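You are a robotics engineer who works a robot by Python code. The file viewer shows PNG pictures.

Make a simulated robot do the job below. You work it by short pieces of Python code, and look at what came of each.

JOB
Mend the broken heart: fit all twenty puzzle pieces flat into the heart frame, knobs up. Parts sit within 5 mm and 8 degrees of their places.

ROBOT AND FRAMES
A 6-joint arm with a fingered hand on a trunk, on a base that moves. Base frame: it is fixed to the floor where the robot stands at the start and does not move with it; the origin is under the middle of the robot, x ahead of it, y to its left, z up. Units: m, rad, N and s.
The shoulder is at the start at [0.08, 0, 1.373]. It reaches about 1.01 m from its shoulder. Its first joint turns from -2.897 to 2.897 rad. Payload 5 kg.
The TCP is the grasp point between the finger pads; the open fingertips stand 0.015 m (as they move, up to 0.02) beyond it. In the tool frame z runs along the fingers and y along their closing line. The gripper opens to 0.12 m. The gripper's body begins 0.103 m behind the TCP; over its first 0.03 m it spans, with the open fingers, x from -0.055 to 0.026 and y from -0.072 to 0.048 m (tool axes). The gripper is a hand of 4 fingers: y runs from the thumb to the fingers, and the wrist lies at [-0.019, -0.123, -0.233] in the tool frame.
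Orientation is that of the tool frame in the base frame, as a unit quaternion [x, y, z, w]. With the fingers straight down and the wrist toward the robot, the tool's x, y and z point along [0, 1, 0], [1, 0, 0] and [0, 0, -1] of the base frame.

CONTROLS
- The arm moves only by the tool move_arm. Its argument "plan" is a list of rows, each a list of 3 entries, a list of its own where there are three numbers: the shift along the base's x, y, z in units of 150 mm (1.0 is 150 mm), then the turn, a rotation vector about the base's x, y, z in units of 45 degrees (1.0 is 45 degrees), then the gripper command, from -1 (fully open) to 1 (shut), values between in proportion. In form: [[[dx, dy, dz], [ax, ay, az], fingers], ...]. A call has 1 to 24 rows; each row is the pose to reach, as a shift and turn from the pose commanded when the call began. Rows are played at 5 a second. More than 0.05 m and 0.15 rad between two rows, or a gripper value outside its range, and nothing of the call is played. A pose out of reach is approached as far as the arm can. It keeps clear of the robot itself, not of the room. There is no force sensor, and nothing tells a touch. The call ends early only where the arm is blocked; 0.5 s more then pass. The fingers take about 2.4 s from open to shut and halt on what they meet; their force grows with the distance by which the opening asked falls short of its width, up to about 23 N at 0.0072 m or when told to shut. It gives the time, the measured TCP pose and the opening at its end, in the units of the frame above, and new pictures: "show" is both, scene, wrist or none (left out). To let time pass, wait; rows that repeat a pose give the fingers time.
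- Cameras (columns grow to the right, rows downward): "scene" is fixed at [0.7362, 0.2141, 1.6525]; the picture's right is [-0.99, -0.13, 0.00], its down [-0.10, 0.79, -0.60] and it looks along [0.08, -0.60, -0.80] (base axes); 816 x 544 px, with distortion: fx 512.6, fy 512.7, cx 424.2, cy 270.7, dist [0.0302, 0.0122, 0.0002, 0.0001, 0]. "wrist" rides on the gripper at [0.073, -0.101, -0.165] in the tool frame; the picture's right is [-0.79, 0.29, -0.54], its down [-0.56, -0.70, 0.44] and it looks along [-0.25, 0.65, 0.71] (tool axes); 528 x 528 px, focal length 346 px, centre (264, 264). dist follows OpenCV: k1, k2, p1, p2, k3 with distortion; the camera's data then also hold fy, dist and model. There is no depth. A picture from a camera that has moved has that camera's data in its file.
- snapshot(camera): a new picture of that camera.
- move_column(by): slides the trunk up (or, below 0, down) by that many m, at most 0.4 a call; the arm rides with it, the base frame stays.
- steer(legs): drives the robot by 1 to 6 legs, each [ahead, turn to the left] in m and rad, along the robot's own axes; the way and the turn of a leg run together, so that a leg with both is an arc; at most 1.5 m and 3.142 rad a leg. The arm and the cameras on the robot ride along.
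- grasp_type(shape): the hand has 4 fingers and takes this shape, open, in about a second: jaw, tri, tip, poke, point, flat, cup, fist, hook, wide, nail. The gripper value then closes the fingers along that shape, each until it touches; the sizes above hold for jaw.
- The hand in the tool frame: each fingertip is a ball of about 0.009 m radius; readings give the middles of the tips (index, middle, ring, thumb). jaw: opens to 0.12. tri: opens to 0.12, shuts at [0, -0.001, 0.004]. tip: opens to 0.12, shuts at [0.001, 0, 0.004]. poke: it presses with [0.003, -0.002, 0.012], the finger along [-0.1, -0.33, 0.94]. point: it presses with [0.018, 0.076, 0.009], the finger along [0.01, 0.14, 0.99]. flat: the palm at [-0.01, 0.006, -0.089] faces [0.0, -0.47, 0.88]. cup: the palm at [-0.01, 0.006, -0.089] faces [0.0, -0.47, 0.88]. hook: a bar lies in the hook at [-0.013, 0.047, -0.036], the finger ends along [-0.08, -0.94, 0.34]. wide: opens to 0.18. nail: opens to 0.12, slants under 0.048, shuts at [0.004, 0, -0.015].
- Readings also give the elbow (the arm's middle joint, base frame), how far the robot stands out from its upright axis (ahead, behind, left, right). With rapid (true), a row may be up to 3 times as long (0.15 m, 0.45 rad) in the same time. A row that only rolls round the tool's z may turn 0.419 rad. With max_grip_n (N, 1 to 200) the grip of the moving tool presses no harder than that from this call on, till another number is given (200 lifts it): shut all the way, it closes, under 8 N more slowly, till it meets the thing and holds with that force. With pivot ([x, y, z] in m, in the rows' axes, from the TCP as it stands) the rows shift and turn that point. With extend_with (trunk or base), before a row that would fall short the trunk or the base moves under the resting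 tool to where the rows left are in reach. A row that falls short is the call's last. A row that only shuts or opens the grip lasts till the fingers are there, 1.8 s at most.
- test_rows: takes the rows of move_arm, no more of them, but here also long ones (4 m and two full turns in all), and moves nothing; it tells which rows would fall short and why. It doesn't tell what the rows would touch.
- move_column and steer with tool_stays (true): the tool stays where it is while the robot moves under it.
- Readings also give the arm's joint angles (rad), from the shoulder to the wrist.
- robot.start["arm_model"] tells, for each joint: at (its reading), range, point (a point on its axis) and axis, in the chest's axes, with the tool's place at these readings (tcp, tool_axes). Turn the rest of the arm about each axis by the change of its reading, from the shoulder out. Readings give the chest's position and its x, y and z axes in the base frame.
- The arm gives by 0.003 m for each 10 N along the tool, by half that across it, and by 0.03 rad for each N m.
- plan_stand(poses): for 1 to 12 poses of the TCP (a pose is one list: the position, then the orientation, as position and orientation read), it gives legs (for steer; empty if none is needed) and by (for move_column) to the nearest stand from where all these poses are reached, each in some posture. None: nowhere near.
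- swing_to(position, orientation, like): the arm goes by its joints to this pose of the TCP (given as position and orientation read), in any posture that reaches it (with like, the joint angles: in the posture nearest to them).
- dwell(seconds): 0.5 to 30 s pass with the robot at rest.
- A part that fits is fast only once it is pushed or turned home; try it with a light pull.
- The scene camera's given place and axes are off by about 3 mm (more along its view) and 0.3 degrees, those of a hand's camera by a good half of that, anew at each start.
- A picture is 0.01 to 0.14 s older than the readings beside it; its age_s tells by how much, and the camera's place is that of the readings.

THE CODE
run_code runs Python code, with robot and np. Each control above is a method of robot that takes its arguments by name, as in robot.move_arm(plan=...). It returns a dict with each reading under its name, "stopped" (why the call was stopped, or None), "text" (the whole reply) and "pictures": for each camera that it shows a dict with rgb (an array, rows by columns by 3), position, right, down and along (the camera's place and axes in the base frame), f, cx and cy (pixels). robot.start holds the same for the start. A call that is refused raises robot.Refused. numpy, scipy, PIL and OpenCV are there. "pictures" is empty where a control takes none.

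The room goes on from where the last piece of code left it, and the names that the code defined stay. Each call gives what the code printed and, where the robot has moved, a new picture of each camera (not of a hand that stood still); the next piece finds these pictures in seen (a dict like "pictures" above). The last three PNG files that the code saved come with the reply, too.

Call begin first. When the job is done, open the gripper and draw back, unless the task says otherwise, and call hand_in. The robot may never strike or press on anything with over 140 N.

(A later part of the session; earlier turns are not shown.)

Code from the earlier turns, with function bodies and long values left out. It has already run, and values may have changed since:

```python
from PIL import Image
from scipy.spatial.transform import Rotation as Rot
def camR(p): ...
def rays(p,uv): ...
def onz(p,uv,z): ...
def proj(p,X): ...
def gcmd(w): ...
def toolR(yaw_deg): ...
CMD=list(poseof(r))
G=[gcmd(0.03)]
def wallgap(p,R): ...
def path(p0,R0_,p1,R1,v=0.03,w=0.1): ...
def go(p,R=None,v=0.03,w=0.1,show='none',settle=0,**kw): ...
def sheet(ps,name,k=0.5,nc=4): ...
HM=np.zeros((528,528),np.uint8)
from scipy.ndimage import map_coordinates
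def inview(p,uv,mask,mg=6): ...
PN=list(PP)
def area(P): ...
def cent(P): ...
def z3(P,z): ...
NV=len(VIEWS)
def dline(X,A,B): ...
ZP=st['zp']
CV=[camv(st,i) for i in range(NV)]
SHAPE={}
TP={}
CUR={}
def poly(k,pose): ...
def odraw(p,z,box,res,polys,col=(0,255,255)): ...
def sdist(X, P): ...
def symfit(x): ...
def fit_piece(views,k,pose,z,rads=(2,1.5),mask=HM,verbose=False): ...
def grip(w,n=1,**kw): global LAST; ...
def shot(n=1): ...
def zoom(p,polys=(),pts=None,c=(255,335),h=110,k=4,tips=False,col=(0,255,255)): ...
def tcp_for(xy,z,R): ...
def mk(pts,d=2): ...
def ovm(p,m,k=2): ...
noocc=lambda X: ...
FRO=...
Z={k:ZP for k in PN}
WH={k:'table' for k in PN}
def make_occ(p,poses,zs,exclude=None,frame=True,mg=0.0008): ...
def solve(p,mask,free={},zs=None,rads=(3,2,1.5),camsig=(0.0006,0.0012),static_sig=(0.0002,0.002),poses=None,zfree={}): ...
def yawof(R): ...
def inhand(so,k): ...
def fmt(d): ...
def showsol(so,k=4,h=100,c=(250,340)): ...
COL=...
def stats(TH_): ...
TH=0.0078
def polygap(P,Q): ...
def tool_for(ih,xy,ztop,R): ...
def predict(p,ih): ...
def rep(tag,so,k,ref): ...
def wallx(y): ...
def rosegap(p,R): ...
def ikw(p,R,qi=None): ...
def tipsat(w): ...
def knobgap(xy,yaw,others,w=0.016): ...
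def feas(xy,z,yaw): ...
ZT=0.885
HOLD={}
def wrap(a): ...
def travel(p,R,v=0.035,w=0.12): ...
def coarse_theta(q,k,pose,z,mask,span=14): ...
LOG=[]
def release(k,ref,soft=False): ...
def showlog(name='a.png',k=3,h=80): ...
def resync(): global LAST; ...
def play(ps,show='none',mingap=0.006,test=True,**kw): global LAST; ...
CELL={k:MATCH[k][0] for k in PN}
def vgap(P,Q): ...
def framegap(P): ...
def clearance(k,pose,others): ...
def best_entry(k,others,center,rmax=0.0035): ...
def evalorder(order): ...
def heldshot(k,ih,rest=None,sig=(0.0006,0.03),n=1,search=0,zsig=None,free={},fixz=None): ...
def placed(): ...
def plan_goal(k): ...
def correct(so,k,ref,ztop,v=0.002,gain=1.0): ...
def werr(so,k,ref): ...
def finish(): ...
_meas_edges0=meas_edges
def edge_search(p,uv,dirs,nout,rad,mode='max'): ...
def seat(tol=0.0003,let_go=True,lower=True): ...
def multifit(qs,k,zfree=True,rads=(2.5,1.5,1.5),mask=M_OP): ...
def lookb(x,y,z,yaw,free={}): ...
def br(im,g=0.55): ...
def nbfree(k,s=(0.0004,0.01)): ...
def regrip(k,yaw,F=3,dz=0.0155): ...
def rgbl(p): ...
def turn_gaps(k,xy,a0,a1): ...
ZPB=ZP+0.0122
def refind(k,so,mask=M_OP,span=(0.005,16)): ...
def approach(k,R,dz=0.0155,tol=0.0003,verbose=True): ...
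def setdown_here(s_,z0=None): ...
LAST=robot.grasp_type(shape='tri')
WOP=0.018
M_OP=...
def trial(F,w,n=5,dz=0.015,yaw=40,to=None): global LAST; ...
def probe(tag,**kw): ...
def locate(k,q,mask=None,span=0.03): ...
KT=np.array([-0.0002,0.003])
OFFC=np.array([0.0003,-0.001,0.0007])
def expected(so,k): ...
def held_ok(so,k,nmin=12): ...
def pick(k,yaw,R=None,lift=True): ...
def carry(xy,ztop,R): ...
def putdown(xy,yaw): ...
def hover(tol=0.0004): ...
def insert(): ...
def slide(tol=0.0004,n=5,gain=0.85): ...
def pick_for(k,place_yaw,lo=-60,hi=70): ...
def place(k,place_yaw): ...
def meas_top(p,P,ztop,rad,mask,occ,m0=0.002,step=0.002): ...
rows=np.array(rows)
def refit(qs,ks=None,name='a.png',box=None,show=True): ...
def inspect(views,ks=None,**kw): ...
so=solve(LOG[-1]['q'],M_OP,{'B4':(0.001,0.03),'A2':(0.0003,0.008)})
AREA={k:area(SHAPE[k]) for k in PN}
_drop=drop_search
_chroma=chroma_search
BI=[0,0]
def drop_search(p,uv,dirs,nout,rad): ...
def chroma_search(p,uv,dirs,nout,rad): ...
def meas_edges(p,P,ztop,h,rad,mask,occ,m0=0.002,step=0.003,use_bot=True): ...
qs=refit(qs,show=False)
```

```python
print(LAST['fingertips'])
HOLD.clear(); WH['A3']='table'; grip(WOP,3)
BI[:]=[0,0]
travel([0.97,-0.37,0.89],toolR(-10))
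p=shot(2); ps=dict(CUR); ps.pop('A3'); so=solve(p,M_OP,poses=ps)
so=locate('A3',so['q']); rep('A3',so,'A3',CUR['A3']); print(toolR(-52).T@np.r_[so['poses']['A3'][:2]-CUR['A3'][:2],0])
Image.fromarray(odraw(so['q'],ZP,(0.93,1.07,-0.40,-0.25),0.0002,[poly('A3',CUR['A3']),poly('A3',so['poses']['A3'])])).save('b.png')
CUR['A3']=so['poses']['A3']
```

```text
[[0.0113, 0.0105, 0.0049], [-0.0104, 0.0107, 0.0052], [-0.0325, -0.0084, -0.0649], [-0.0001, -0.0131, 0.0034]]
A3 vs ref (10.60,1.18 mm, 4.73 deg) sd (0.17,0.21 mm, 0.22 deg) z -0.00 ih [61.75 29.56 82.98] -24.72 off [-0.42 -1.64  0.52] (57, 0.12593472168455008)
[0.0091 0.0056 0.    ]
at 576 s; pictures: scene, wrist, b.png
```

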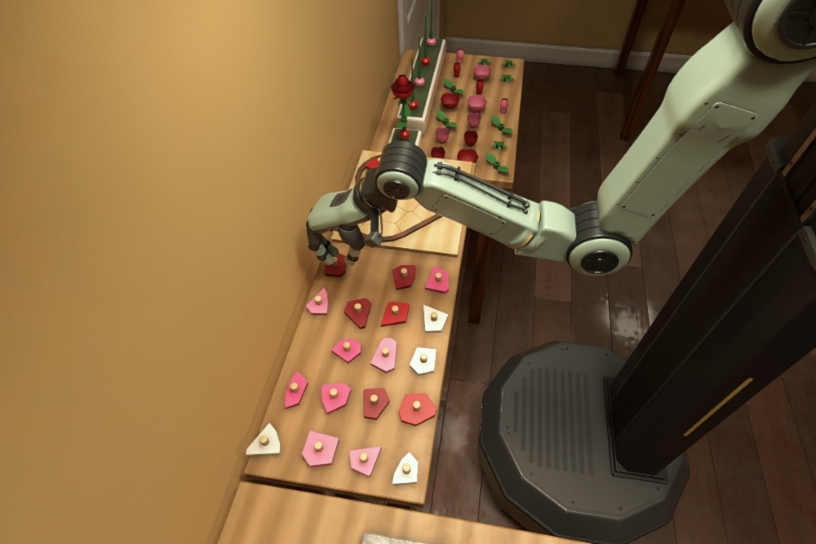

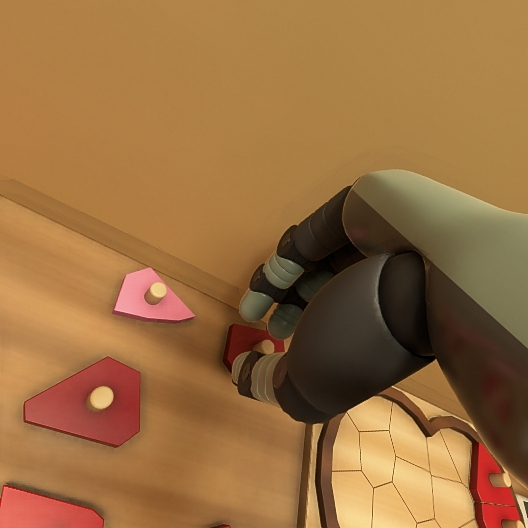

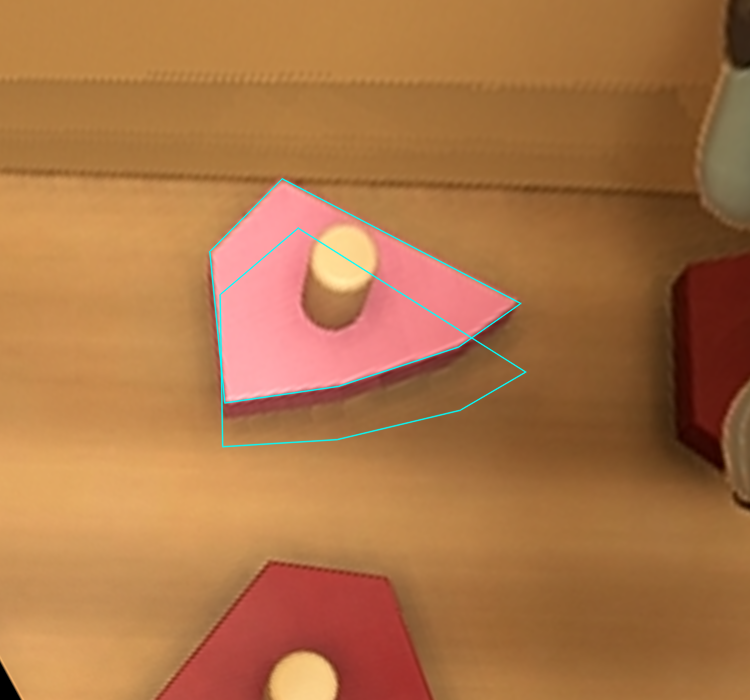

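```python
def meas_edges(p,P,ztop,h,rad,mask,occ,m0=0.002,step=0.003,use_bot=True):
    if P is not FRO and P[:,1].mean()<-0.48: 
        a=area(P); k=min(PN,key=lambda j:abs(AREA[j]-a)); BI[:]=(0.15,0.05) if COL[k] in 'rd' else (0.0,0.0)
        return meas_top(p,P,ztop,rad,mask,occ)
    return _meas_edges0(p,P,ztop,h,rad,mask,occ,m0,step,use_bot)
refit(qs,show=False)
ZC=0.870
def smooth(p1,R1,v=0.012,w=0.05,settle=2,nmin=3):
    p0,R0_=CMD[0].copy(),CMD[1].copy(); p1=np.array(p1,float); rv=Rot.from_matrix(R1@R0_.T).as_rotvec()
    N=int(max(nmin,np.ceil(np.linalg.norm(p1-p0)/v),np.ceil(np.linalg.norm(rv)/w))); seg=int(np.ceil(N/22)); n=int(np.ceil(N/seg))
    for s_ in range(seg):
        u=(s_+(1-np.cos(np.pi*np.arange(1,n+1)/n))/2)/seg
        ps=[(p0+(p1-p0)*t,Rot.from_rotvec(rv*t).as_matrix()@R0_) for t in u]
        assert min(rosegap(*x) for x in ps)>0.015
        play(ps+[ps[-1]]*(settle if s_==seg-1 else 0))
def check_hold(tag,search=6):
    k=HOLD['k']; so=heldshot(k,HOLD['ih'],search=search,sig=(0.001,0.03)); ih=so['ih']
    print('  ',tag,'z %.0f'%((so['zs'][k]-ZP)*1e3),'ih',np.round(ih[:2]*1e3,2),round(np.degrees(ih[3]),2),so['info'].get(k,(0,0))[0],'w',LAST['width'],np.round(np.array(LAST['fingertips'])[[0,1,3],1]*1e3,1))
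    held_ok(so,k); HOLD['ih']=ih; HOLD['so']=so; return so
def carry(xy,ztop,R,steps=2):
    k=HOLD['k']; z0=CMD[0][2]
    for i in range(1,steps+1):
        smooth(np.r_[CMD[0][:2],z0+(ZC-z0)*i/steps],CMD[1],v=0.003); check_hold('lift')
    p=tool_for(HOLD['ih'],xy,ztop,R)-OFFC; top=np.r_[p[:2],ZC]
    if min(wallgap(*x) for x in path(CMD[0],CMD[1],top,R))<0.010:
        if CMD[0][0]>0.97: smooth([0.965,CMD[0][1],ZC],CMD[1],v=0.006)
        if top[0]>0.97: smooth([0.965,top[1],ZC],R)
    smooth(top,R)
    if ZC-(p[2]+0.016)>0.003: smooth(p+[0,0,0.016],R,v=0.004)
    return check_hold('over',10)
print([(y,round(wallgap(np.r_[CUR['A3'][:2],0.823]-toolR(y)@np.r_[KT,0],toolR(y))*1e3,1)) for y in range(-66,-44,4)],np.degrees(CUR['A3'][2]))
def travel(p,R,v=0.035,w=0.12):
    p=np.array(p,float); ps=[]; cur=(CMD[0],CMD[1])
    if cur[0][2]<ZT-0.002: ps+=path(*cur,np.r_[cur[0][:2],ZT],cur[1],0.015); cur=ps[-1]
    top=np.r_[p[:2],max(ZT,p[2])]; mid=path(*cur,top,R,v,w)
    if min(wallgap(*x) for x in mid)<0.012:
        xs=min(0.965,cur[0][0]); a=np.r_[xs,cur[0][1],cur[0][2]]; b=np.r_[min(0.965,top[0]),top[1:]]
        mid=path(*cur,a,cur[1],v,w)+path(a,cur[1],b,R,v,w)+[(b,R)]+path(b,R,top,R,0.008,w)
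    ps+=mid+[mid[-1]]+path(top,R,p,R,0.015)
    assert min(rosegap(*x) for x in ps)>0.015
    return play(ps+[ps[-1]]*3)
pick('A3',-58); hover(); showlog()
```

```text
A2 cell 20 vs target (0.28,-0.81 mm, 0.35 deg) moved (0.11,0.06 mm, 0.08 deg) n 202 med 0.05 dz 0.47 frame -0.42
B4 cell 16 vs target (0.31,-0.71 mm, 0.85 deg) moved (-0.12,-0.01 mm, 0.07 deg) n 163 med 0.13 dz 0.37 frame -0.23
[(-66, 3.4), (-62, 11.9), (-58, 9.8), (-54, 8.0), (-50, 6.2), (-46, 4.7)] -34.84118484232867
A3 closed vs ref (0.91,1.65 mm, 1.55 deg) sd (0.22,0.21 mm, 0.35 deg) z -0.00 ih [ 1.18  1.86 15.11] 25.12 off [ 0.38 -0.97  0.72] (39, 0.12188750078353898)
A3 lifted vs ref (0.37,2.05 mm, -0.08 deg) sd (0.21,0.21 mm, 0.35 deg) z 4.67 ih [ 1.59  1.77 15.  ] 23.49 off [-0.47 -0.88  0.28] (37, 0.10772206071788952)
A3 cell 15 goal bias [ 0.22 -0.34] gaps: frame 0.35 [0.85] entry [-1.2  3.3] clearance 1.62
place yaw -23.5 knob gap 3.2 wall gap 115.3
   lift z 26 ih [1.68 1.67] 26.57 38 w 0.0062 [ 11.2   9.1 -12.1]
   lift z 48 ih [1.77 1.75] 26.58 39 w 0.0052 [ 11.2   9.1 -12.1]
   over z 40 ih [1.86 1.46] 25.35 27 w 0.0051 [ 10.8   9.2 -12.1]
over vs ref (-0.23,-0.42 mm, 1.61 deg) sd (0.11,0.09 mm, 0.34 deg) z 39.69 ih [ 1.86  1.46 15.01] 25.35 off [ 0.23 -1.56  1.2 ] (27, 0.051340391700233426)
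hover vs ref (0.18,0.05 mm, 0.07 deg) sd (0.11,0.08 mm, 0.33 deg) z 22.21 ih [ 1.78  1.49 15.  ] 25.28 off [ 0.42 -1.45  0.71] (27, 0.04687904504212335)
at 600 s; pictures: scene, wrist, a.png
```

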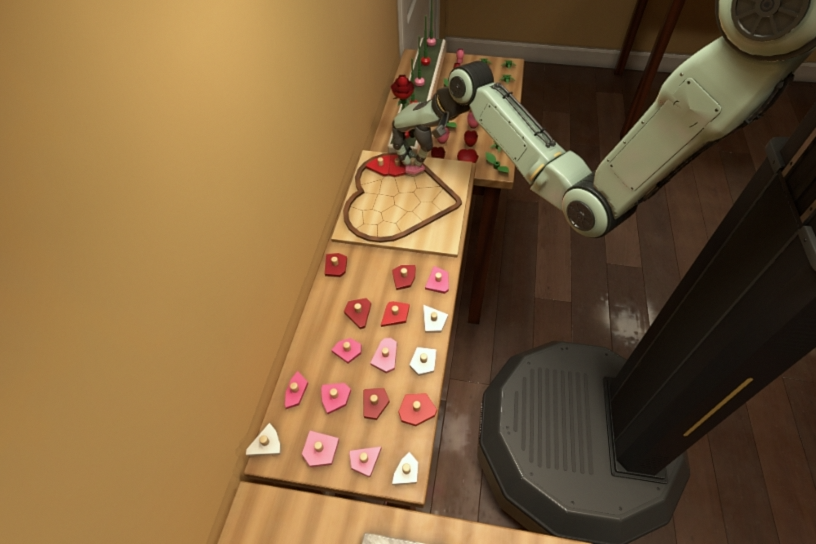

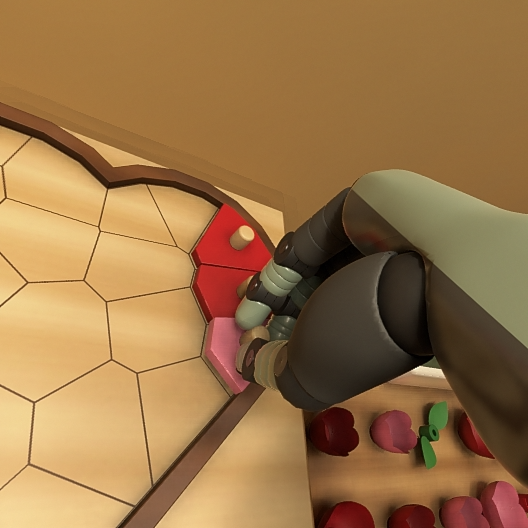

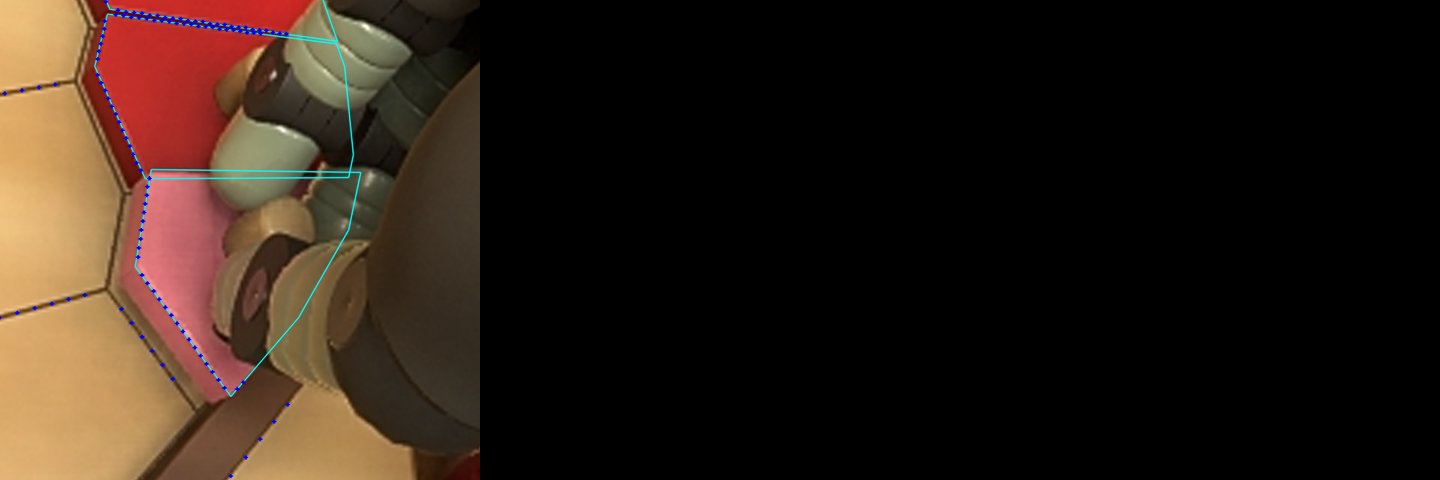

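```python
insert(); slide(); finish(); showlog()
```

```text
in vs ref (0.72,0.33 mm, 2.28 deg) sd (0.11,0.08 mm, 0.34 deg) z 15.31 ih [ 1.79  2.09 15.01] 27.48 off [ 0.42 -0.92  0.82] (32, 0.07043358803844775)
down vs ref (0.87,-0.47 mm, 1.93 deg) sd (0.09,0.08 mm, 0.32 deg) z 12.20 ih [ 1.19  2.42 15.99] 27.13 off [ 0.51 -1.04  2.1 ] (32, 0.08127529729589139)
slide vs ref (-0.23,0.20 mm, -0.60 deg) sd (0.09,0.08 mm, 0.31 deg) z 12.20 ih [ 1.12  2.45 15.88] 26.34 off [ 0.32 -1.17  1.98] (32, 0.06389046758617543)
slide vs ref (-0.59,0.62 mm, -0.95 deg) sd (0.10,0.08 mm, 0.31 deg) z 12.20 ih [ 1.54  1.62 15.93] 25.51 off [ 0.31 -1.33  2.04] (33, 0.07809608542301603)
slide vs ref (-0.67,0.64 mm, -0.78 deg) sd (0.09,0.08 mm, 0.31 deg) z 12.20 ih [ 1.41  1.93 15.67] 25.17 off [-0.49 -0.53  1.77] (32, 0.0576279666183151)
slide vs ref (1.10,-0.91 mm, 0.60 deg) sd (0.09,0.08 mm, 0.30 deg) z 12.20 ih [ 1.17  2.7  15.7 ] 25.54 off [ 0.11 -1.    1.8 ] (31, 0.032656647046016424)
slide vs ref (-0.33,0.07 mm, -0.25 deg) sd (0.09,0.08 mm, 0.31 deg) z 12.20 ih [ 1.2   2.12 16.04] 25.17 off [ 0.13 -1.09  2.15] (32, 0.05656712062930211)
let go vs ref (0.49,-0.46 mm, -0.01 deg) sd (0.07,0.08 mm, 0.27 deg) z 12.20 ih [ 0.97  2.92 55.48] 25.43 off [ 0.09 -0.97  1.58] (51, 0.0719734545300988)
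   vs target (0.71,-0.81 mm, -0.01 deg) frame gap 0.08 {'B4': '(0.22,0.55 mm, 0.02 deg)'}
at 612 s; pictures: scene, wrist, a.png
```

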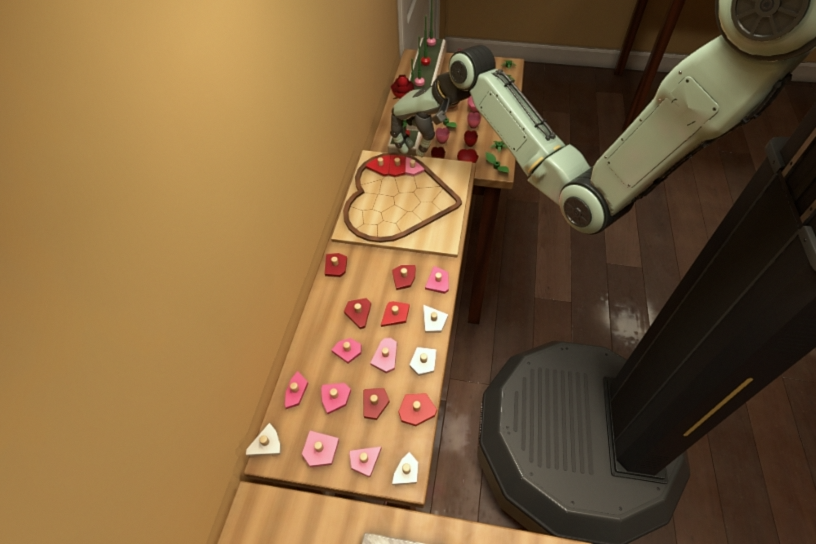

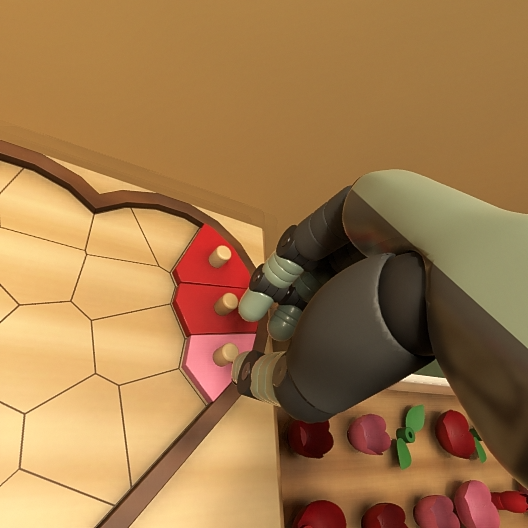

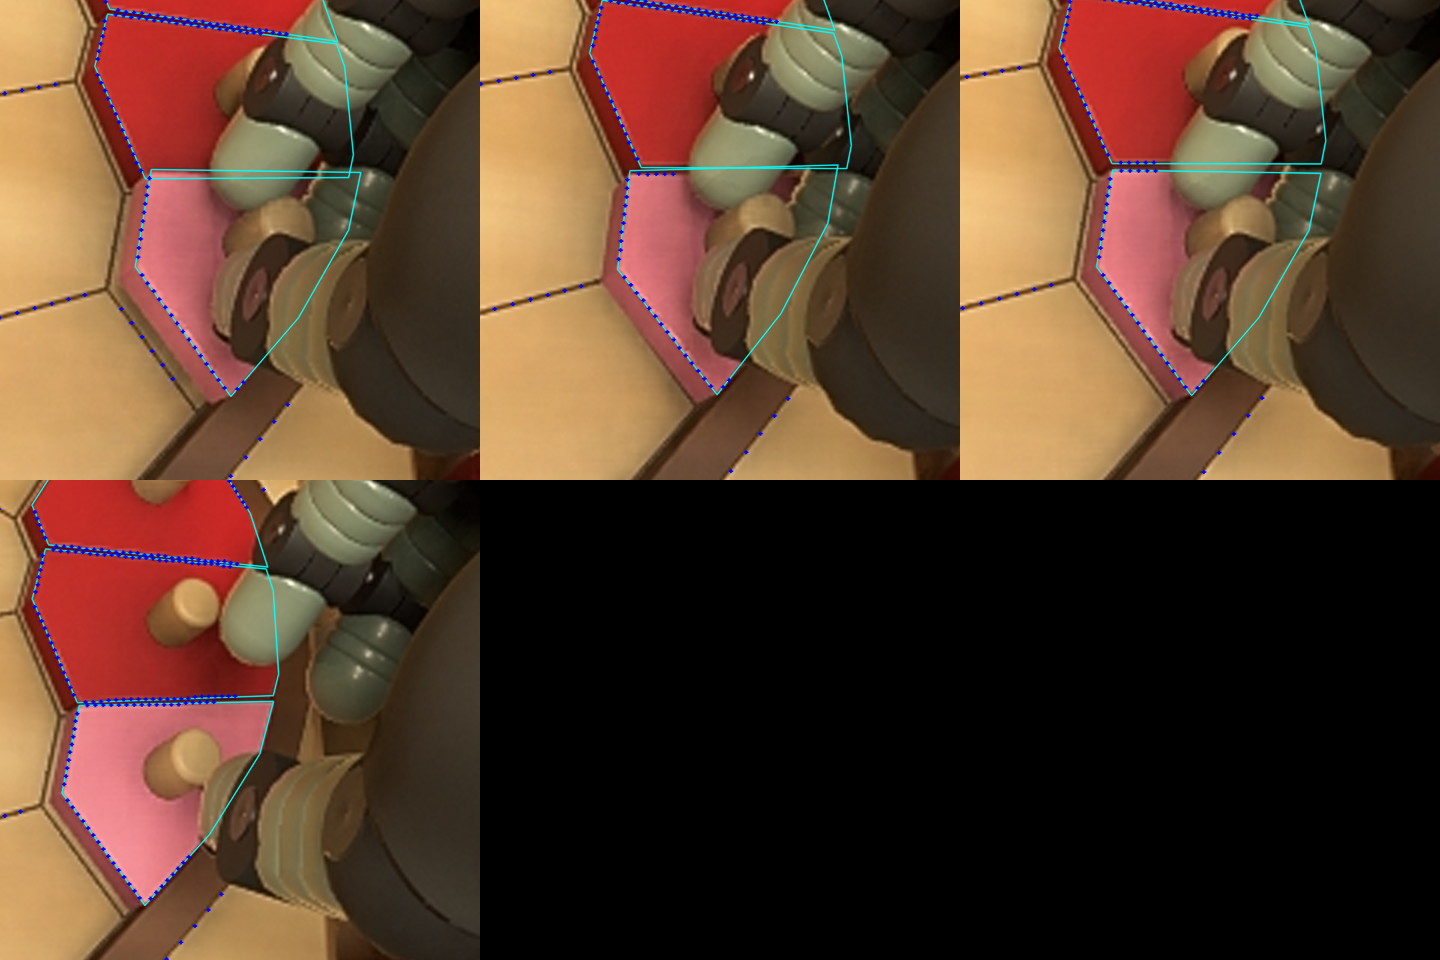

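```python
def minq2(ps):
    q=None;m=9
    for p,R in ps:
        q,ok=ikw(p,R,q); m=min(m,q[1] if ok else -9)
    return m
def route(p0,R0_,p1,R1):
    # waypoints (same height) that keep off the wall and keep the elbow off the column
    opts=[[(p1,R1)]]
    xa=np.clip(p0[0],0.86,0.965); xb=np.clip(p1[0],0.86,0.965); a=np.r_[xa,p0[1:]]; b=np.r_[xb,p1[1:]]
    opts+=[[(a,R0_),(p1,R1)],[(b,R1),(p1,R1)],[(a,R0_),(b,R1),(p1,R1)]]
    lim=min(-0.235,minq2([(p0,R0_)])-0.003,minq2([(p1,R1)])-0.003); wl=min(0.012,wallgap(p0,R0_)-0.0005,wallgap(p1,R1)-0.0005)
    for o in opts:
        ps=[];cur=(p0,R0_)
        for w in o: ps+=path(*cur,*w,0.02,0.1); cur=w
        if min(wallgap(*x) for x in ps)>wl and minq2(ps)>lim: return o
    raise RuntimeError('no route')
def travel(p,R,v=0.035,w=0.12):
    p=np.array(p,float); ps=[]; cur=(CMD[0],CMD[1])
    if cur[0][2]<ZT-0.002: ps+=path(*cur,np.r_[cur[0][:2],ZT],cur[1],0.015); cur=ps[-1]
    top=np.r_[p[:2],max(ZT,p[2])]
    for wp in route(*cur,top,R):
        ps+=path(*cur,*wp,v if wallgap(*wp)>0.02 else 0.012,w)+[wp]; cur=wp
    ps+=path(top,R,p,R,0.015)
    assert min(rosegap(*x) for x in ps)>0.015
    return play(ps+[ps[-1]]*3)
def carry(xy,ztop,R,steps=2):
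    k=HOLD['k']; z0=CMD[0][2]
    if z0<ZC-0.003:
        for i in range(1,steps+1):
            smooth(np.r_[CMD[0][:2],z0+(ZC-z0)*i/steps],CMD[1],v=0.003); check_hold('lift')
    p=tool_for(HOLD['ih'],xy,ztop,R)-OFFC; top=np.r_[p[:2],ZC]
    for wp in route(CMD[0],CMD[1],top,R): smooth(*wp)
    if ZC-(p[2]+0.016)>0.003: smooth(p+[0,0,0.016],R,v=0.004)
    return check_hold('over',10)
def insert():
    k=HOLD['k'];entry=HOLD['entry'];so=HOLD['so']; nb=nbfree(k)
    go(CMD[0]+[0,0,ZPB+0.003-so['zs'][k]],v=0.002,settle=2)
    s1=heldshot(k,so['ih'],free=nb,sig=(0.001,0.03),search=4); rep('in',s1,k,entry); LOG.append(s1); held_ok(s1,k); HOLD['so']=s1
    if np.linalg.norm(s1['ih'][:2]-so['ih'][:2])>0.0013 or abs(s1['ih'][3]-so['ih'][3])>0.05 or s1['zs'][k]>ZPB+0.0048:
        showlog(); raise RuntimeError('piece may rest on an edge')
    down()
def down():
    k=HOLD['k'];s1=HOLD['so']
    go(CMD[0]+[0,0,ZPB-0.0002-s1['zs'][k]],v=0.002,settle=3)
    so=heldshot(k,s1['ih'],fixz=ZPB,free=nbfree(k),n=2,sig=(0.0008,0.02)); rep('down',so,k,HOLD['entry']); HOLD['so']=so; held_ok(so,k)
    HOLD['press']=so['off'][2]-s1['off'][2]
def slide(tol=0.0005,n=5,gain=0.8):
    k=HOLD['k'];goal=HOLD['goal'];so=HOLD['so']
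    for it in range(n):
        if werr(so,k,goal)<tol+0.00012*max(0,it-1): break
        up=np.clip(HOLD.pop('press',0)-0.0005,0,0.001)
        correct(so,k,goal,so['zs'][k]+up,v=0.001,gain=0.95 if it==0 else gain)
        so=heldshot(k,so['ih'],fixz=ZPB,free=nbfree(k),n=2,sig=(0.0008,0.02)); rep('slide',so,k,goal); HOLD['so']=so; held_ok(so,k)
    LOG.append(so)
place('C3',-63)
```

```text
C3 pick yaw 69
C3 closed vs ref (0.04,0.13 mm, -0.11 deg) sd (0.10,0.11 mm, 0.24 deg) z -0.00 ih [-0.27  3.19 15.24] 62.93 off [ 0.45 -1.06  3.12] (48, 0.06750848049507763)
C3 lifted vs ref (-0.23,0.03 mm, -0.76 deg) sd (0.10,0.12 mm, 0.26 deg) z 3.09 ih [-0.29  3.03 15.27] 62.28 off [ 0.22 -1.02  1.24] (47, 0.09997440018368255)
C3 cell 11 goal bias [-0.29 -0.01] gaps: frame 0.33 [] entry [3.5 0. ] clearance 2.80
place yaw -62.3 knob gap 96.7 wall gap 214.0
   lift z 25 ih [-0.26  3.52] 64.47 47 w 0.0066 [ 10.7  11.2 -10.6]
   lift z 48 ih [-0.15  3.1 ] 64.04 47 w 0.0058 [ 10.9  11.2 -10.6]
   over z 39 ih [-1.01  3.5 ] 62.86 15 w 0.0062 [ 10.9  11.4 -10.5]
over vs ref (-0.72,-0.88 mm, 0.39 deg) sd (0.32,0.13 mm, 0.78 deg) z 39.10 ih [-1.01  3.5  15.29] 62.86 off [ 0.17 -1.05  0.59] (15, 0.18158277806401035)
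hover vs ref (-0.27,0.08 mm, 0.99 deg) sd (0.15,0.10 mm, 0.44 deg) z 23.11 ih [-0.68  3.55 15.29] 63.97 off [-0.4  -1.09  1.  ] (25, 0.13297294935665782)
in vs ref (0.50,0.57 mm, 0.81 deg) sd (0.13,0.10 mm, 0.42 deg) z 15.06 ih [ 0.22  3.27 15.27] 63.78 off [-0.29 -1.25  0.85] (30, 0.09435377810989568)
down vs ref (0.39,0.18 mm, 0.70 deg) sd (0.12,0.10 mm, 0.35 deg) z 12.20 ih [-0.02  3.5  15.69] 63.68 off [-0.31 -1.33  1.47] (31, 0.12077845222497816)
slide vs ref (0.76,0.66 mm, 0.10 deg) sd (0.11,0.10 mm, 0.37 deg) z 12.20 ih [ 0.01  3.49 15.71] 63.57 off [ 0.21 -0.71  1.37] (31, 0.13072179043907475)
slide vs ref (-0.26,0.49 mm, 0.09 deg) sd (0.11,0.10 mm, 0.36 deg) z 12.20 ih [-0.    3.49 15.73] 63.57 off [-0.19 -0.35  1.39] (31, 0.11880803466999233)
let go vs ref (-0.35,0.24 mm, 0.39 deg) sd (0.07,0.09 mm, 0.21 deg) z 12.20 ih [-0.2   3.13 55.48] 63.86 off [ 0.08 -0.67  1.13] (58, 0.1089246390747105)
   vs target (-0.63,0.23 mm, 0.39 deg) frame gap -0.15 {}
at 652 s; pictures: scene, wrist, a.png
```

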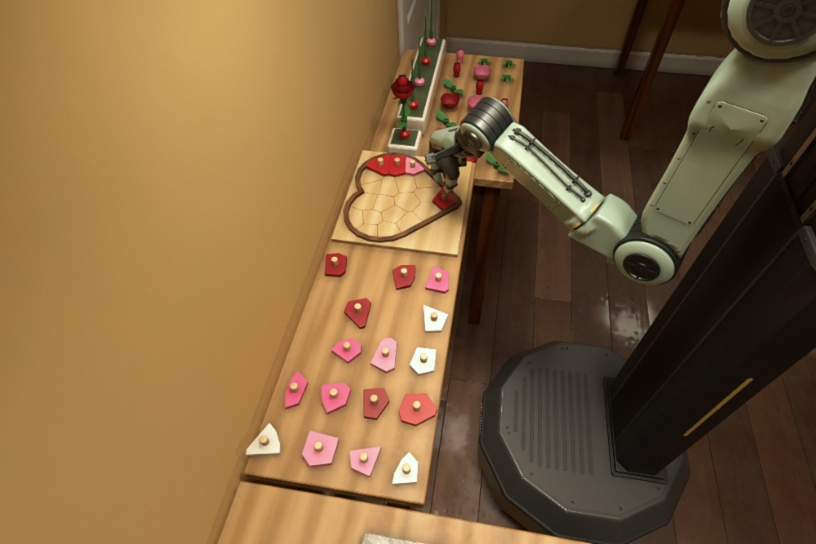

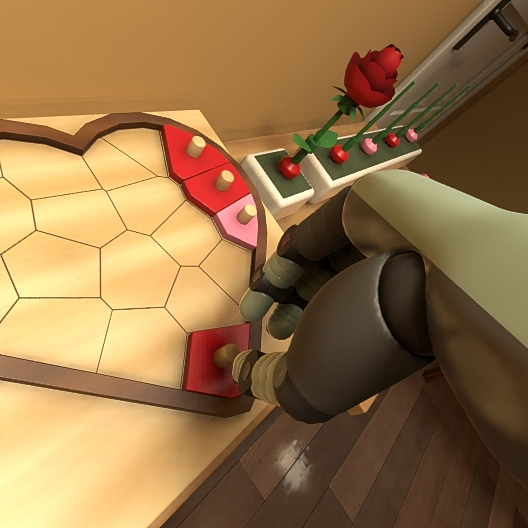

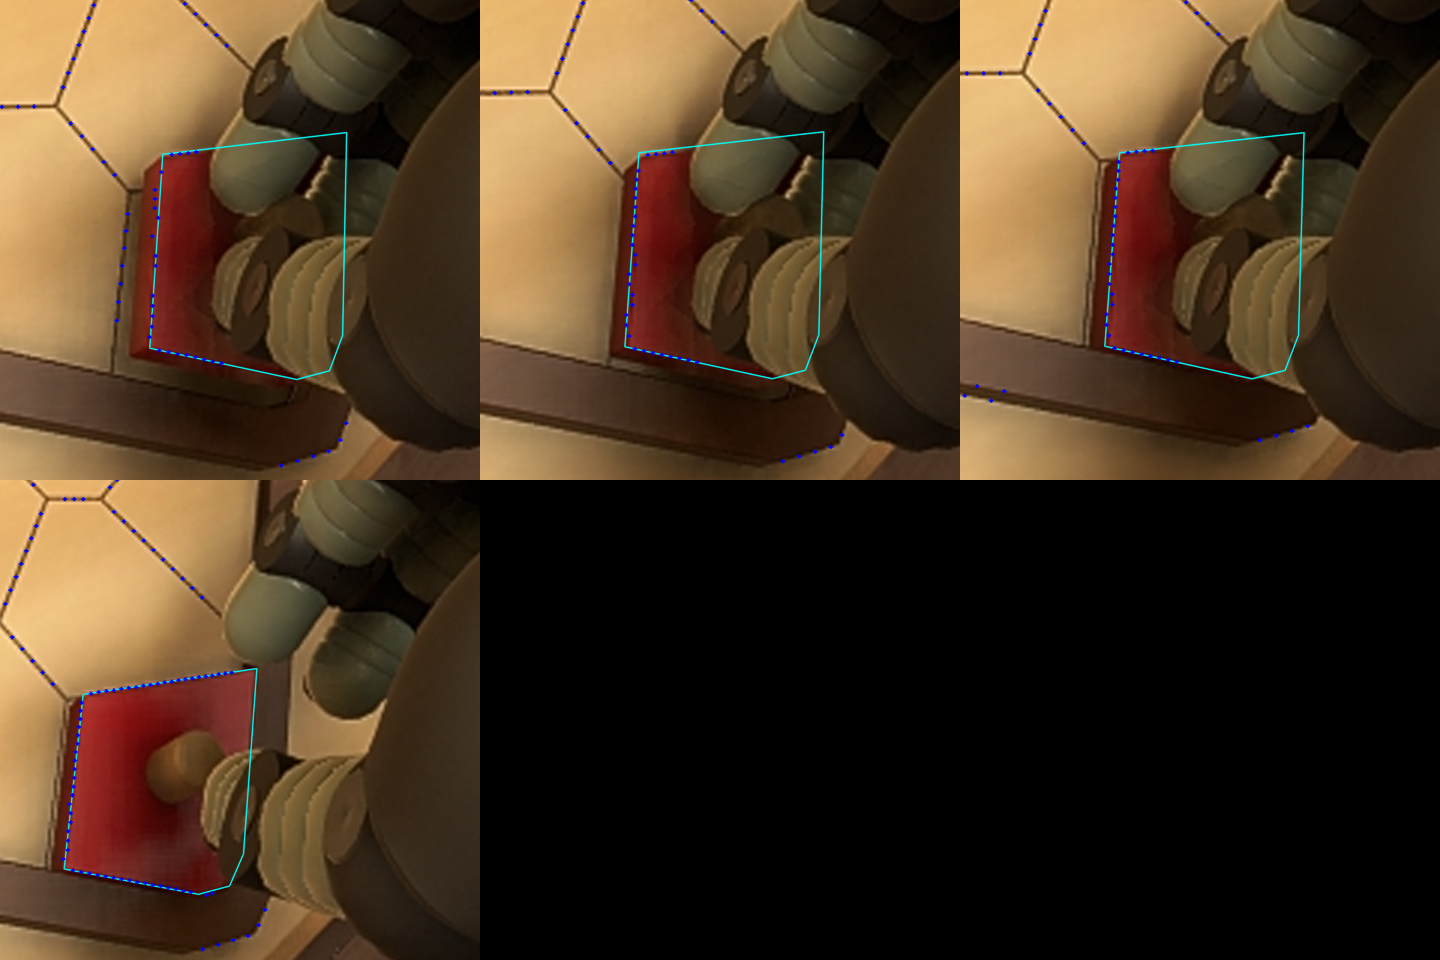

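```python
def approach(k,R,dz=0.0155,tol=0.0003,verbose=True):
    if abs(G[0]-gcmd(WOP))>1e-6: grip(WOP,2)
    kt=R@np.r_[KT,0]; dz=max(dz,0.0154)
    travel(np.r_[CUR[k][:2],Z[k]+0.036]-kt-OFFC,R)
    s0=solve(shot(2),M_OP,{k:(0.0005,0.01)}); off=s0['q']['tp']-CMD[0]
    if verbose: rep(k+' above',s0,k,CUR[k])
    assert np.linalg.norm(off-OFFC)<0.003 and s0['info'][k][1]<0.25 and s0['info'][k][0]>20, (off,s0['info'].get(k))
    CUR[k]=s0['poses'][k]
    go(np.r_[CUR[k][:2],Z[k]+dz+0.0015]-kt-off,R,v=0.007,settle=3)
    for it in range(4):
        s1=solve(shot(),M_OP,{k:(0.0002,0.004)}); e=np.r_[s1['poses'][k][:2],Z[k]+dz]-kt-s1['q']['tp']; et=R.T@e
        if it==3 or abs(et[0])<tol and abs(et[1])<0.001 and abs(et[2])<0.0006: break
        if it>0 and abs(e[2])<0.0006: e[2]=0
        go(CMD[0]+e*(0.7 if it else 0.85),settle=3)
    LOG[:]=[s1]; return s1
pick('D3',55); putdown((0.868,-0.312),-52); print(np.degrees(CUR['D3'][2]))
place('D3',15)
```

```text
D3 closed vs ref (-0.05,-0.99 mm, -4.58 deg) sd (0.12,0.15 mm, 0.30 deg) z 0.00 ih [-0.5   1.9  15.96] 89.06 off [ 0.45 -1.45  0.7 ] (38, 0.09868792316128648)
D3 lifted vs ref (0.20,-1.45 mm, -5.01 deg) sd (0.13,0.15 mm, 0.38 deg) z 4.50 ih [-1.05  1.66 15.96] 88.64 off [ 0.38 -1.39  0.21] (42, 0.21063570749859728)
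   lift z 26 ih [-0.82  1.7 ] 88.06 43 w 0.005 [  9.    9.8 -12.7]
   lift z 47 ih [-0.8   1.69] 88.14 43 w 0.005 [  9.    9.8 -12.7]
   over z 19 ih [-0.59  1.75] 88.89 42 w 0.005 [  9.1   9.8 -12.7]
D3 over vs ref (-0.80,0.39 mm, -0.04 deg) sd (0.13,0.13 mm, 0.33 deg) z 19.40 ih [-0.59  1.75 16.03] 88.89 off [-0.7  -0.68  1.17] (42, 0.1298011859860763)
D3 down vs ref (-0.48,0.47 mm, -0.68 deg) sd (0.13,0.12 mm, 0.30 deg) z 0.00 ih [-0.51  2.01 16.43] 88.25 off [-0.62 -0.44  1.98] (42, 0.10163228827495034)
D3 let go vs ref (-0.60,0.73 mm, -0.56 deg) sd (0.11,0.12 mm, 0.20 deg) z 0.00 ih [-0.03  1.19 45.83] 88.37 off [-0.6  -1.02  1.37] (66, 0.07838536631378339)
   shift in tool axes [ 0.07 -0.27] 0.13
36.085576770034656
D3 pick yaw 51
D3 closed vs ref (0.38,0.25 mm, -3.75 deg) sd (0.12,0.12 mm, 0.17 deg) z 0.00 ih [-0.62  3.43 15.93] -18.33 off [-0.58 -0.94  0.74] (50, 0.055392819587849)
D3 lifted vs ref (0.56,0.09 mm, -3.15 deg) sd (0.12,0.13 mm, 0.16 deg) z 4.69 ih [-0.62  3.34 15.94] -17.72 off [-0.35 -1.03  0.43] (52, 0.06427458431069294)
D3 cell 13 goal bias [-0.04 -0.33] gaps: frame 0.34 [2.05] entry [1.2 3.3] clearance 3.46
place yaw 17.7 knob gap 20.4 wall gap 139.6
   lift z 26 ih [-0.49  3.03] -14.96 53 w 0.0069 [ 10.   11.5 -12. ]
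   lift z 47 ih [-0.28  2.91] -17.5 54 w 0.0068 [ 10.   10.8 -12. ]
   over z 40 ih [-0.58  3.07] -19.22 27 w 0.0068 [ 10.   10.9 -11.8]
over vs ref (0.02,-0.78 mm, -1.99 deg) sd (0.14,0.13 mm, 0.32 deg) z 39.74 ih [-0.58  3.07 15.92] -19.22 off [-0.   -1.53  1.21] (27, 0.05485502694077722)
hover vs ref (0.12,0.31 mm, 1.05 deg) sd (0.13,0.11 mm, 0.28 deg) z 22.15 ih [-0.76  3.11 15.95] -18.21 off [ 0.03 -1.07  0.69] (28, 0.040951852907420046)
in vs ref (-0.19,-0.12 mm, 1.77 deg) sd (0.13,0.11 mm, 0.29 deg) z 15.33 ih [-0.79  3.19 15.96] -17.49 off [-0.36 -1.51  0.83] (28, 0.0426739133621728)
down vs ref (0.06,0.43 mm, 2.14 deg) sd (0.13,0.11 mm, 0.28 deg) z 12.20 ih [-0.84  3.3  16.06] -17.11 off [-0.22 -0.93  1.14] (28, 0.03290957080245155)
slide vs ref (-0.11,-0.30 mm, 0.29 deg) sd (0.14,0.11 mm, 0.29 deg) z 12.20 ih [-0.76  3.5  15.88] -17.29 off [-0.56 -1.61  0.96] (28, 0.03412735748156541)
slide vs ref (-0.23,-0.37 mm, 0.19 deg) sd (0.13,0.11 mm, 0.28 deg) z 12.20 ih [-0.77  3.32 15.88] -16.9 off [-0.6  -1.84  0.96] (28, 0.03568255782745999)
let go vs ref (-0.29,-0.34 mm, 0.34 deg) sd (0.08,0.07 mm, 0.17 deg) z 12.20 ih [-1.25  3.11 55.78] -16.75 off [-0.75 -1.41  0.86] (56, 0.03235096142027542)
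   vs target (-0.33,-0.68 mm, 0.34 deg) frame gap -0.31 {}
at 720 s; pictures: scene, wrist, a.png
```

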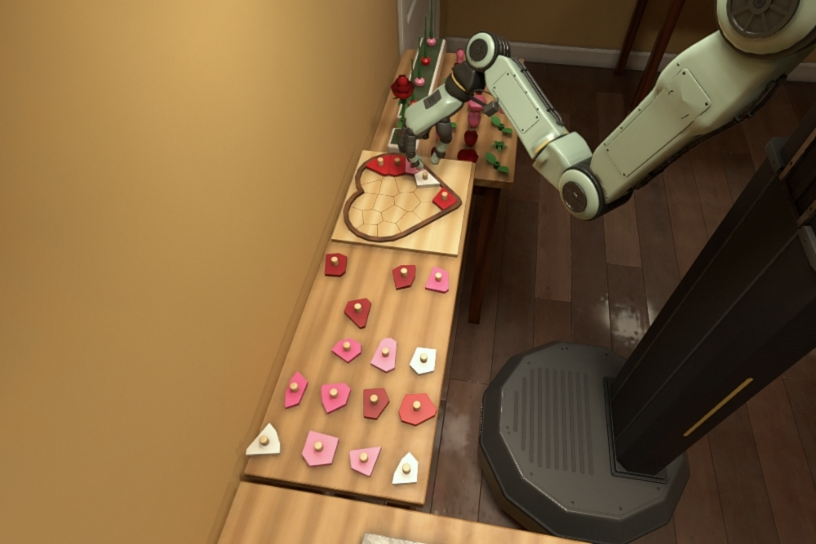

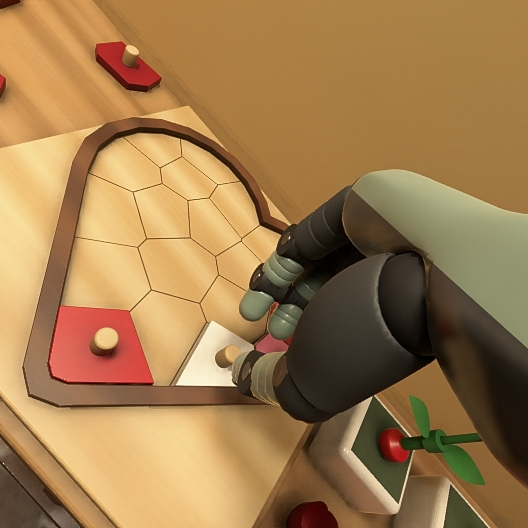

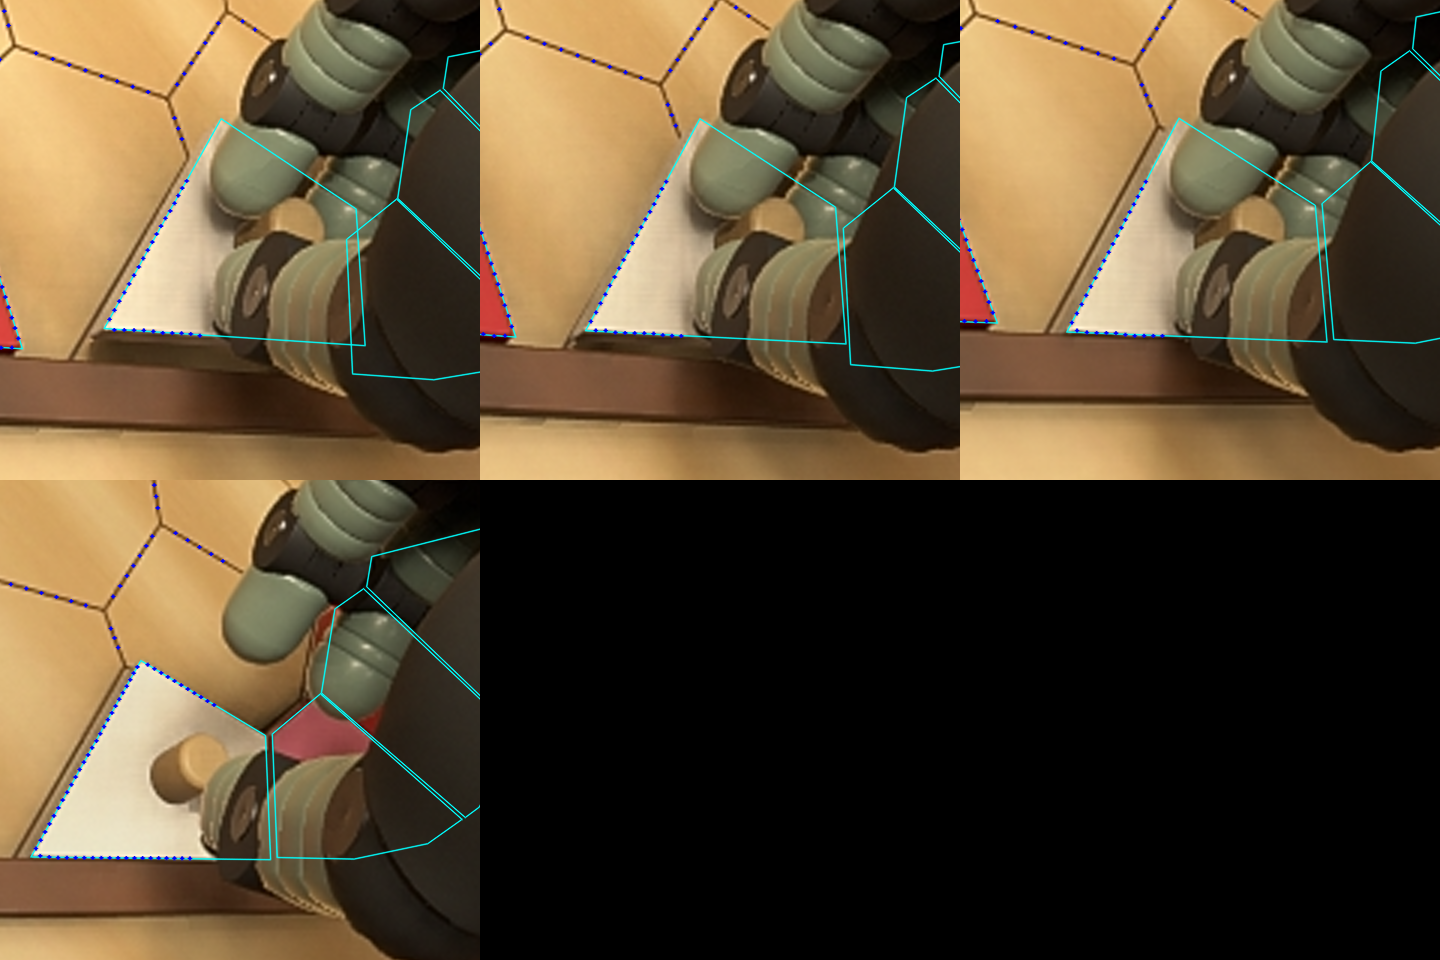

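```python
OFFC=np.array([0.0,-0.0011,0.0009])
def place(k,place_yaw):
    pick_for(k,place_yaw,-68,72); hover(); insert(); slide(); finish(); showlog()
place('B3',40)
```

```text
B3 pick yaw -65
B3 closed vs ref (-0.10,0.85 mm, -1.20 deg) sd (0.14,0.14 mm, 0.18 deg) z -0.00 ih [-0.15  1.81 15.25] -41.27 off [ 0.17 -0.95  1.03] (51, 0.060284574021915144)
B3 lifted vs ref (-0.42,1.51 mm, -2.20 deg) sd (0.14,0.15 mm, 0.20 deg) z 4.60 ih [-0.14  1.25 15.29] -42.25 off [ 0.08 -0.82  0.67] (52, 0.17059466138712523)
B3 cell 12 goal bias [-0.25 -0.14] gaps: frame 0.32 [1.48 1.58] entry [2.7 2.2] clearance 3.03
place yaw 42.3 knob gap 23.1 wall gap 150.8
   lift z 26 ih [-0.16  1.73] -42.64 52 w 0.0059 [ 10.1   9.2 -12.7]
   lift z 48 ih [-0.72  2.14] -41.96 51 w 0.0064 [ 10.1  10.1 -12.8]
   over z 39 ih [0.73 0.84] -41.43 37 w 0.0046 [  9.8   9.2 -14.2]
over vs ref (-1.78,-0.43 mm, 0.28 deg) sd (0.11,0.10 mm, 0.27 deg) z 38.95 ih [ 0.73  0.84 15.18] -41.43 off [ 0.09 -1.81  0.61] (37, 0.13401739631961965)
hover vs ref (-0.72,0.03 mm, 0.72 deg) sd (0.09,0.10 mm, 0.22 deg) z 22.77 ih [ 0.75  0.81 15.11] -41.03 off [-0.6 -1.8  0.6] (37, 0.09238831711841497)
hover vs ref (0.15,-0.46 mm, 0.16 deg) sd (0.10,0.10 mm, 0.23 deg) z 23.36 ih [ 0.75  0.8  15.08] -41.09 off [-0.23 -2.27  1.23] (37, 0.0950064264185254)
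in vs ref (0.07,-0.32 mm, 0.27 deg) sd (0.09,0.09 mm, 0.18 deg) z 15.25 ih [ 0.74  0.89 15.03] -40.96 off [-0.36 -2.18  1.24] (45, 0.11235768436564748)
down vs ref (1.06,-0.42 mm, 0.62 deg) sd (0.08,0.08 mm, 0.18 deg) z 12.20 ih [-0.13  1.33 16.04] -40.62 off [-0.31 -1.91  2.44] (43, 0.07248013033172673)
slide vs ref (0.82,1.01 mm, 0.55 deg) sd (0.09,0.08 mm, 0.18 deg) z 12.20 ih [-0.06  1.72 15.96] -40.24 off [ 0.07 -1.31  1.65] (45, 0.05757457506443218)
slide vs ref (0.33,0.71 mm, 0.06 deg) sd (0.08,0.09 mm, 0.19 deg) z 12.20 ih [ 0.01  1.8  15.85] -40.3 off [ 0.2  -0.91  1.54] (44, 0.09113559207492553)
slide vs ref (-0.19,0.23 mm, -0.16 deg) sd (0.08,0.09 mm, 0.20 deg) z 12.20 ih [ 0.    1.84 15.85] -40.5 off [-0.08 -0.84  1.53] (44, 0.08829678895320558)
let go vs ref (2.65,0.84 mm, 1.68 deg) sd (0.09,0.09 mm, 0.19 deg) z 12.20 ih [-1.06  4.51 55.31] -38.56 off [-0.21 -1.3   0.98] (64, 0.17410588713135938)
   vs target (2.39,0.69 mm, 1.68 deg) frame gap 2.61 {'C3': '(0.74,-0.40 mm, 0.41 deg)', 'D3': '(-0.17,-0.33 mm, -0.47 deg)'}
at 757 s; pictures: scene, wrist, a.png
```

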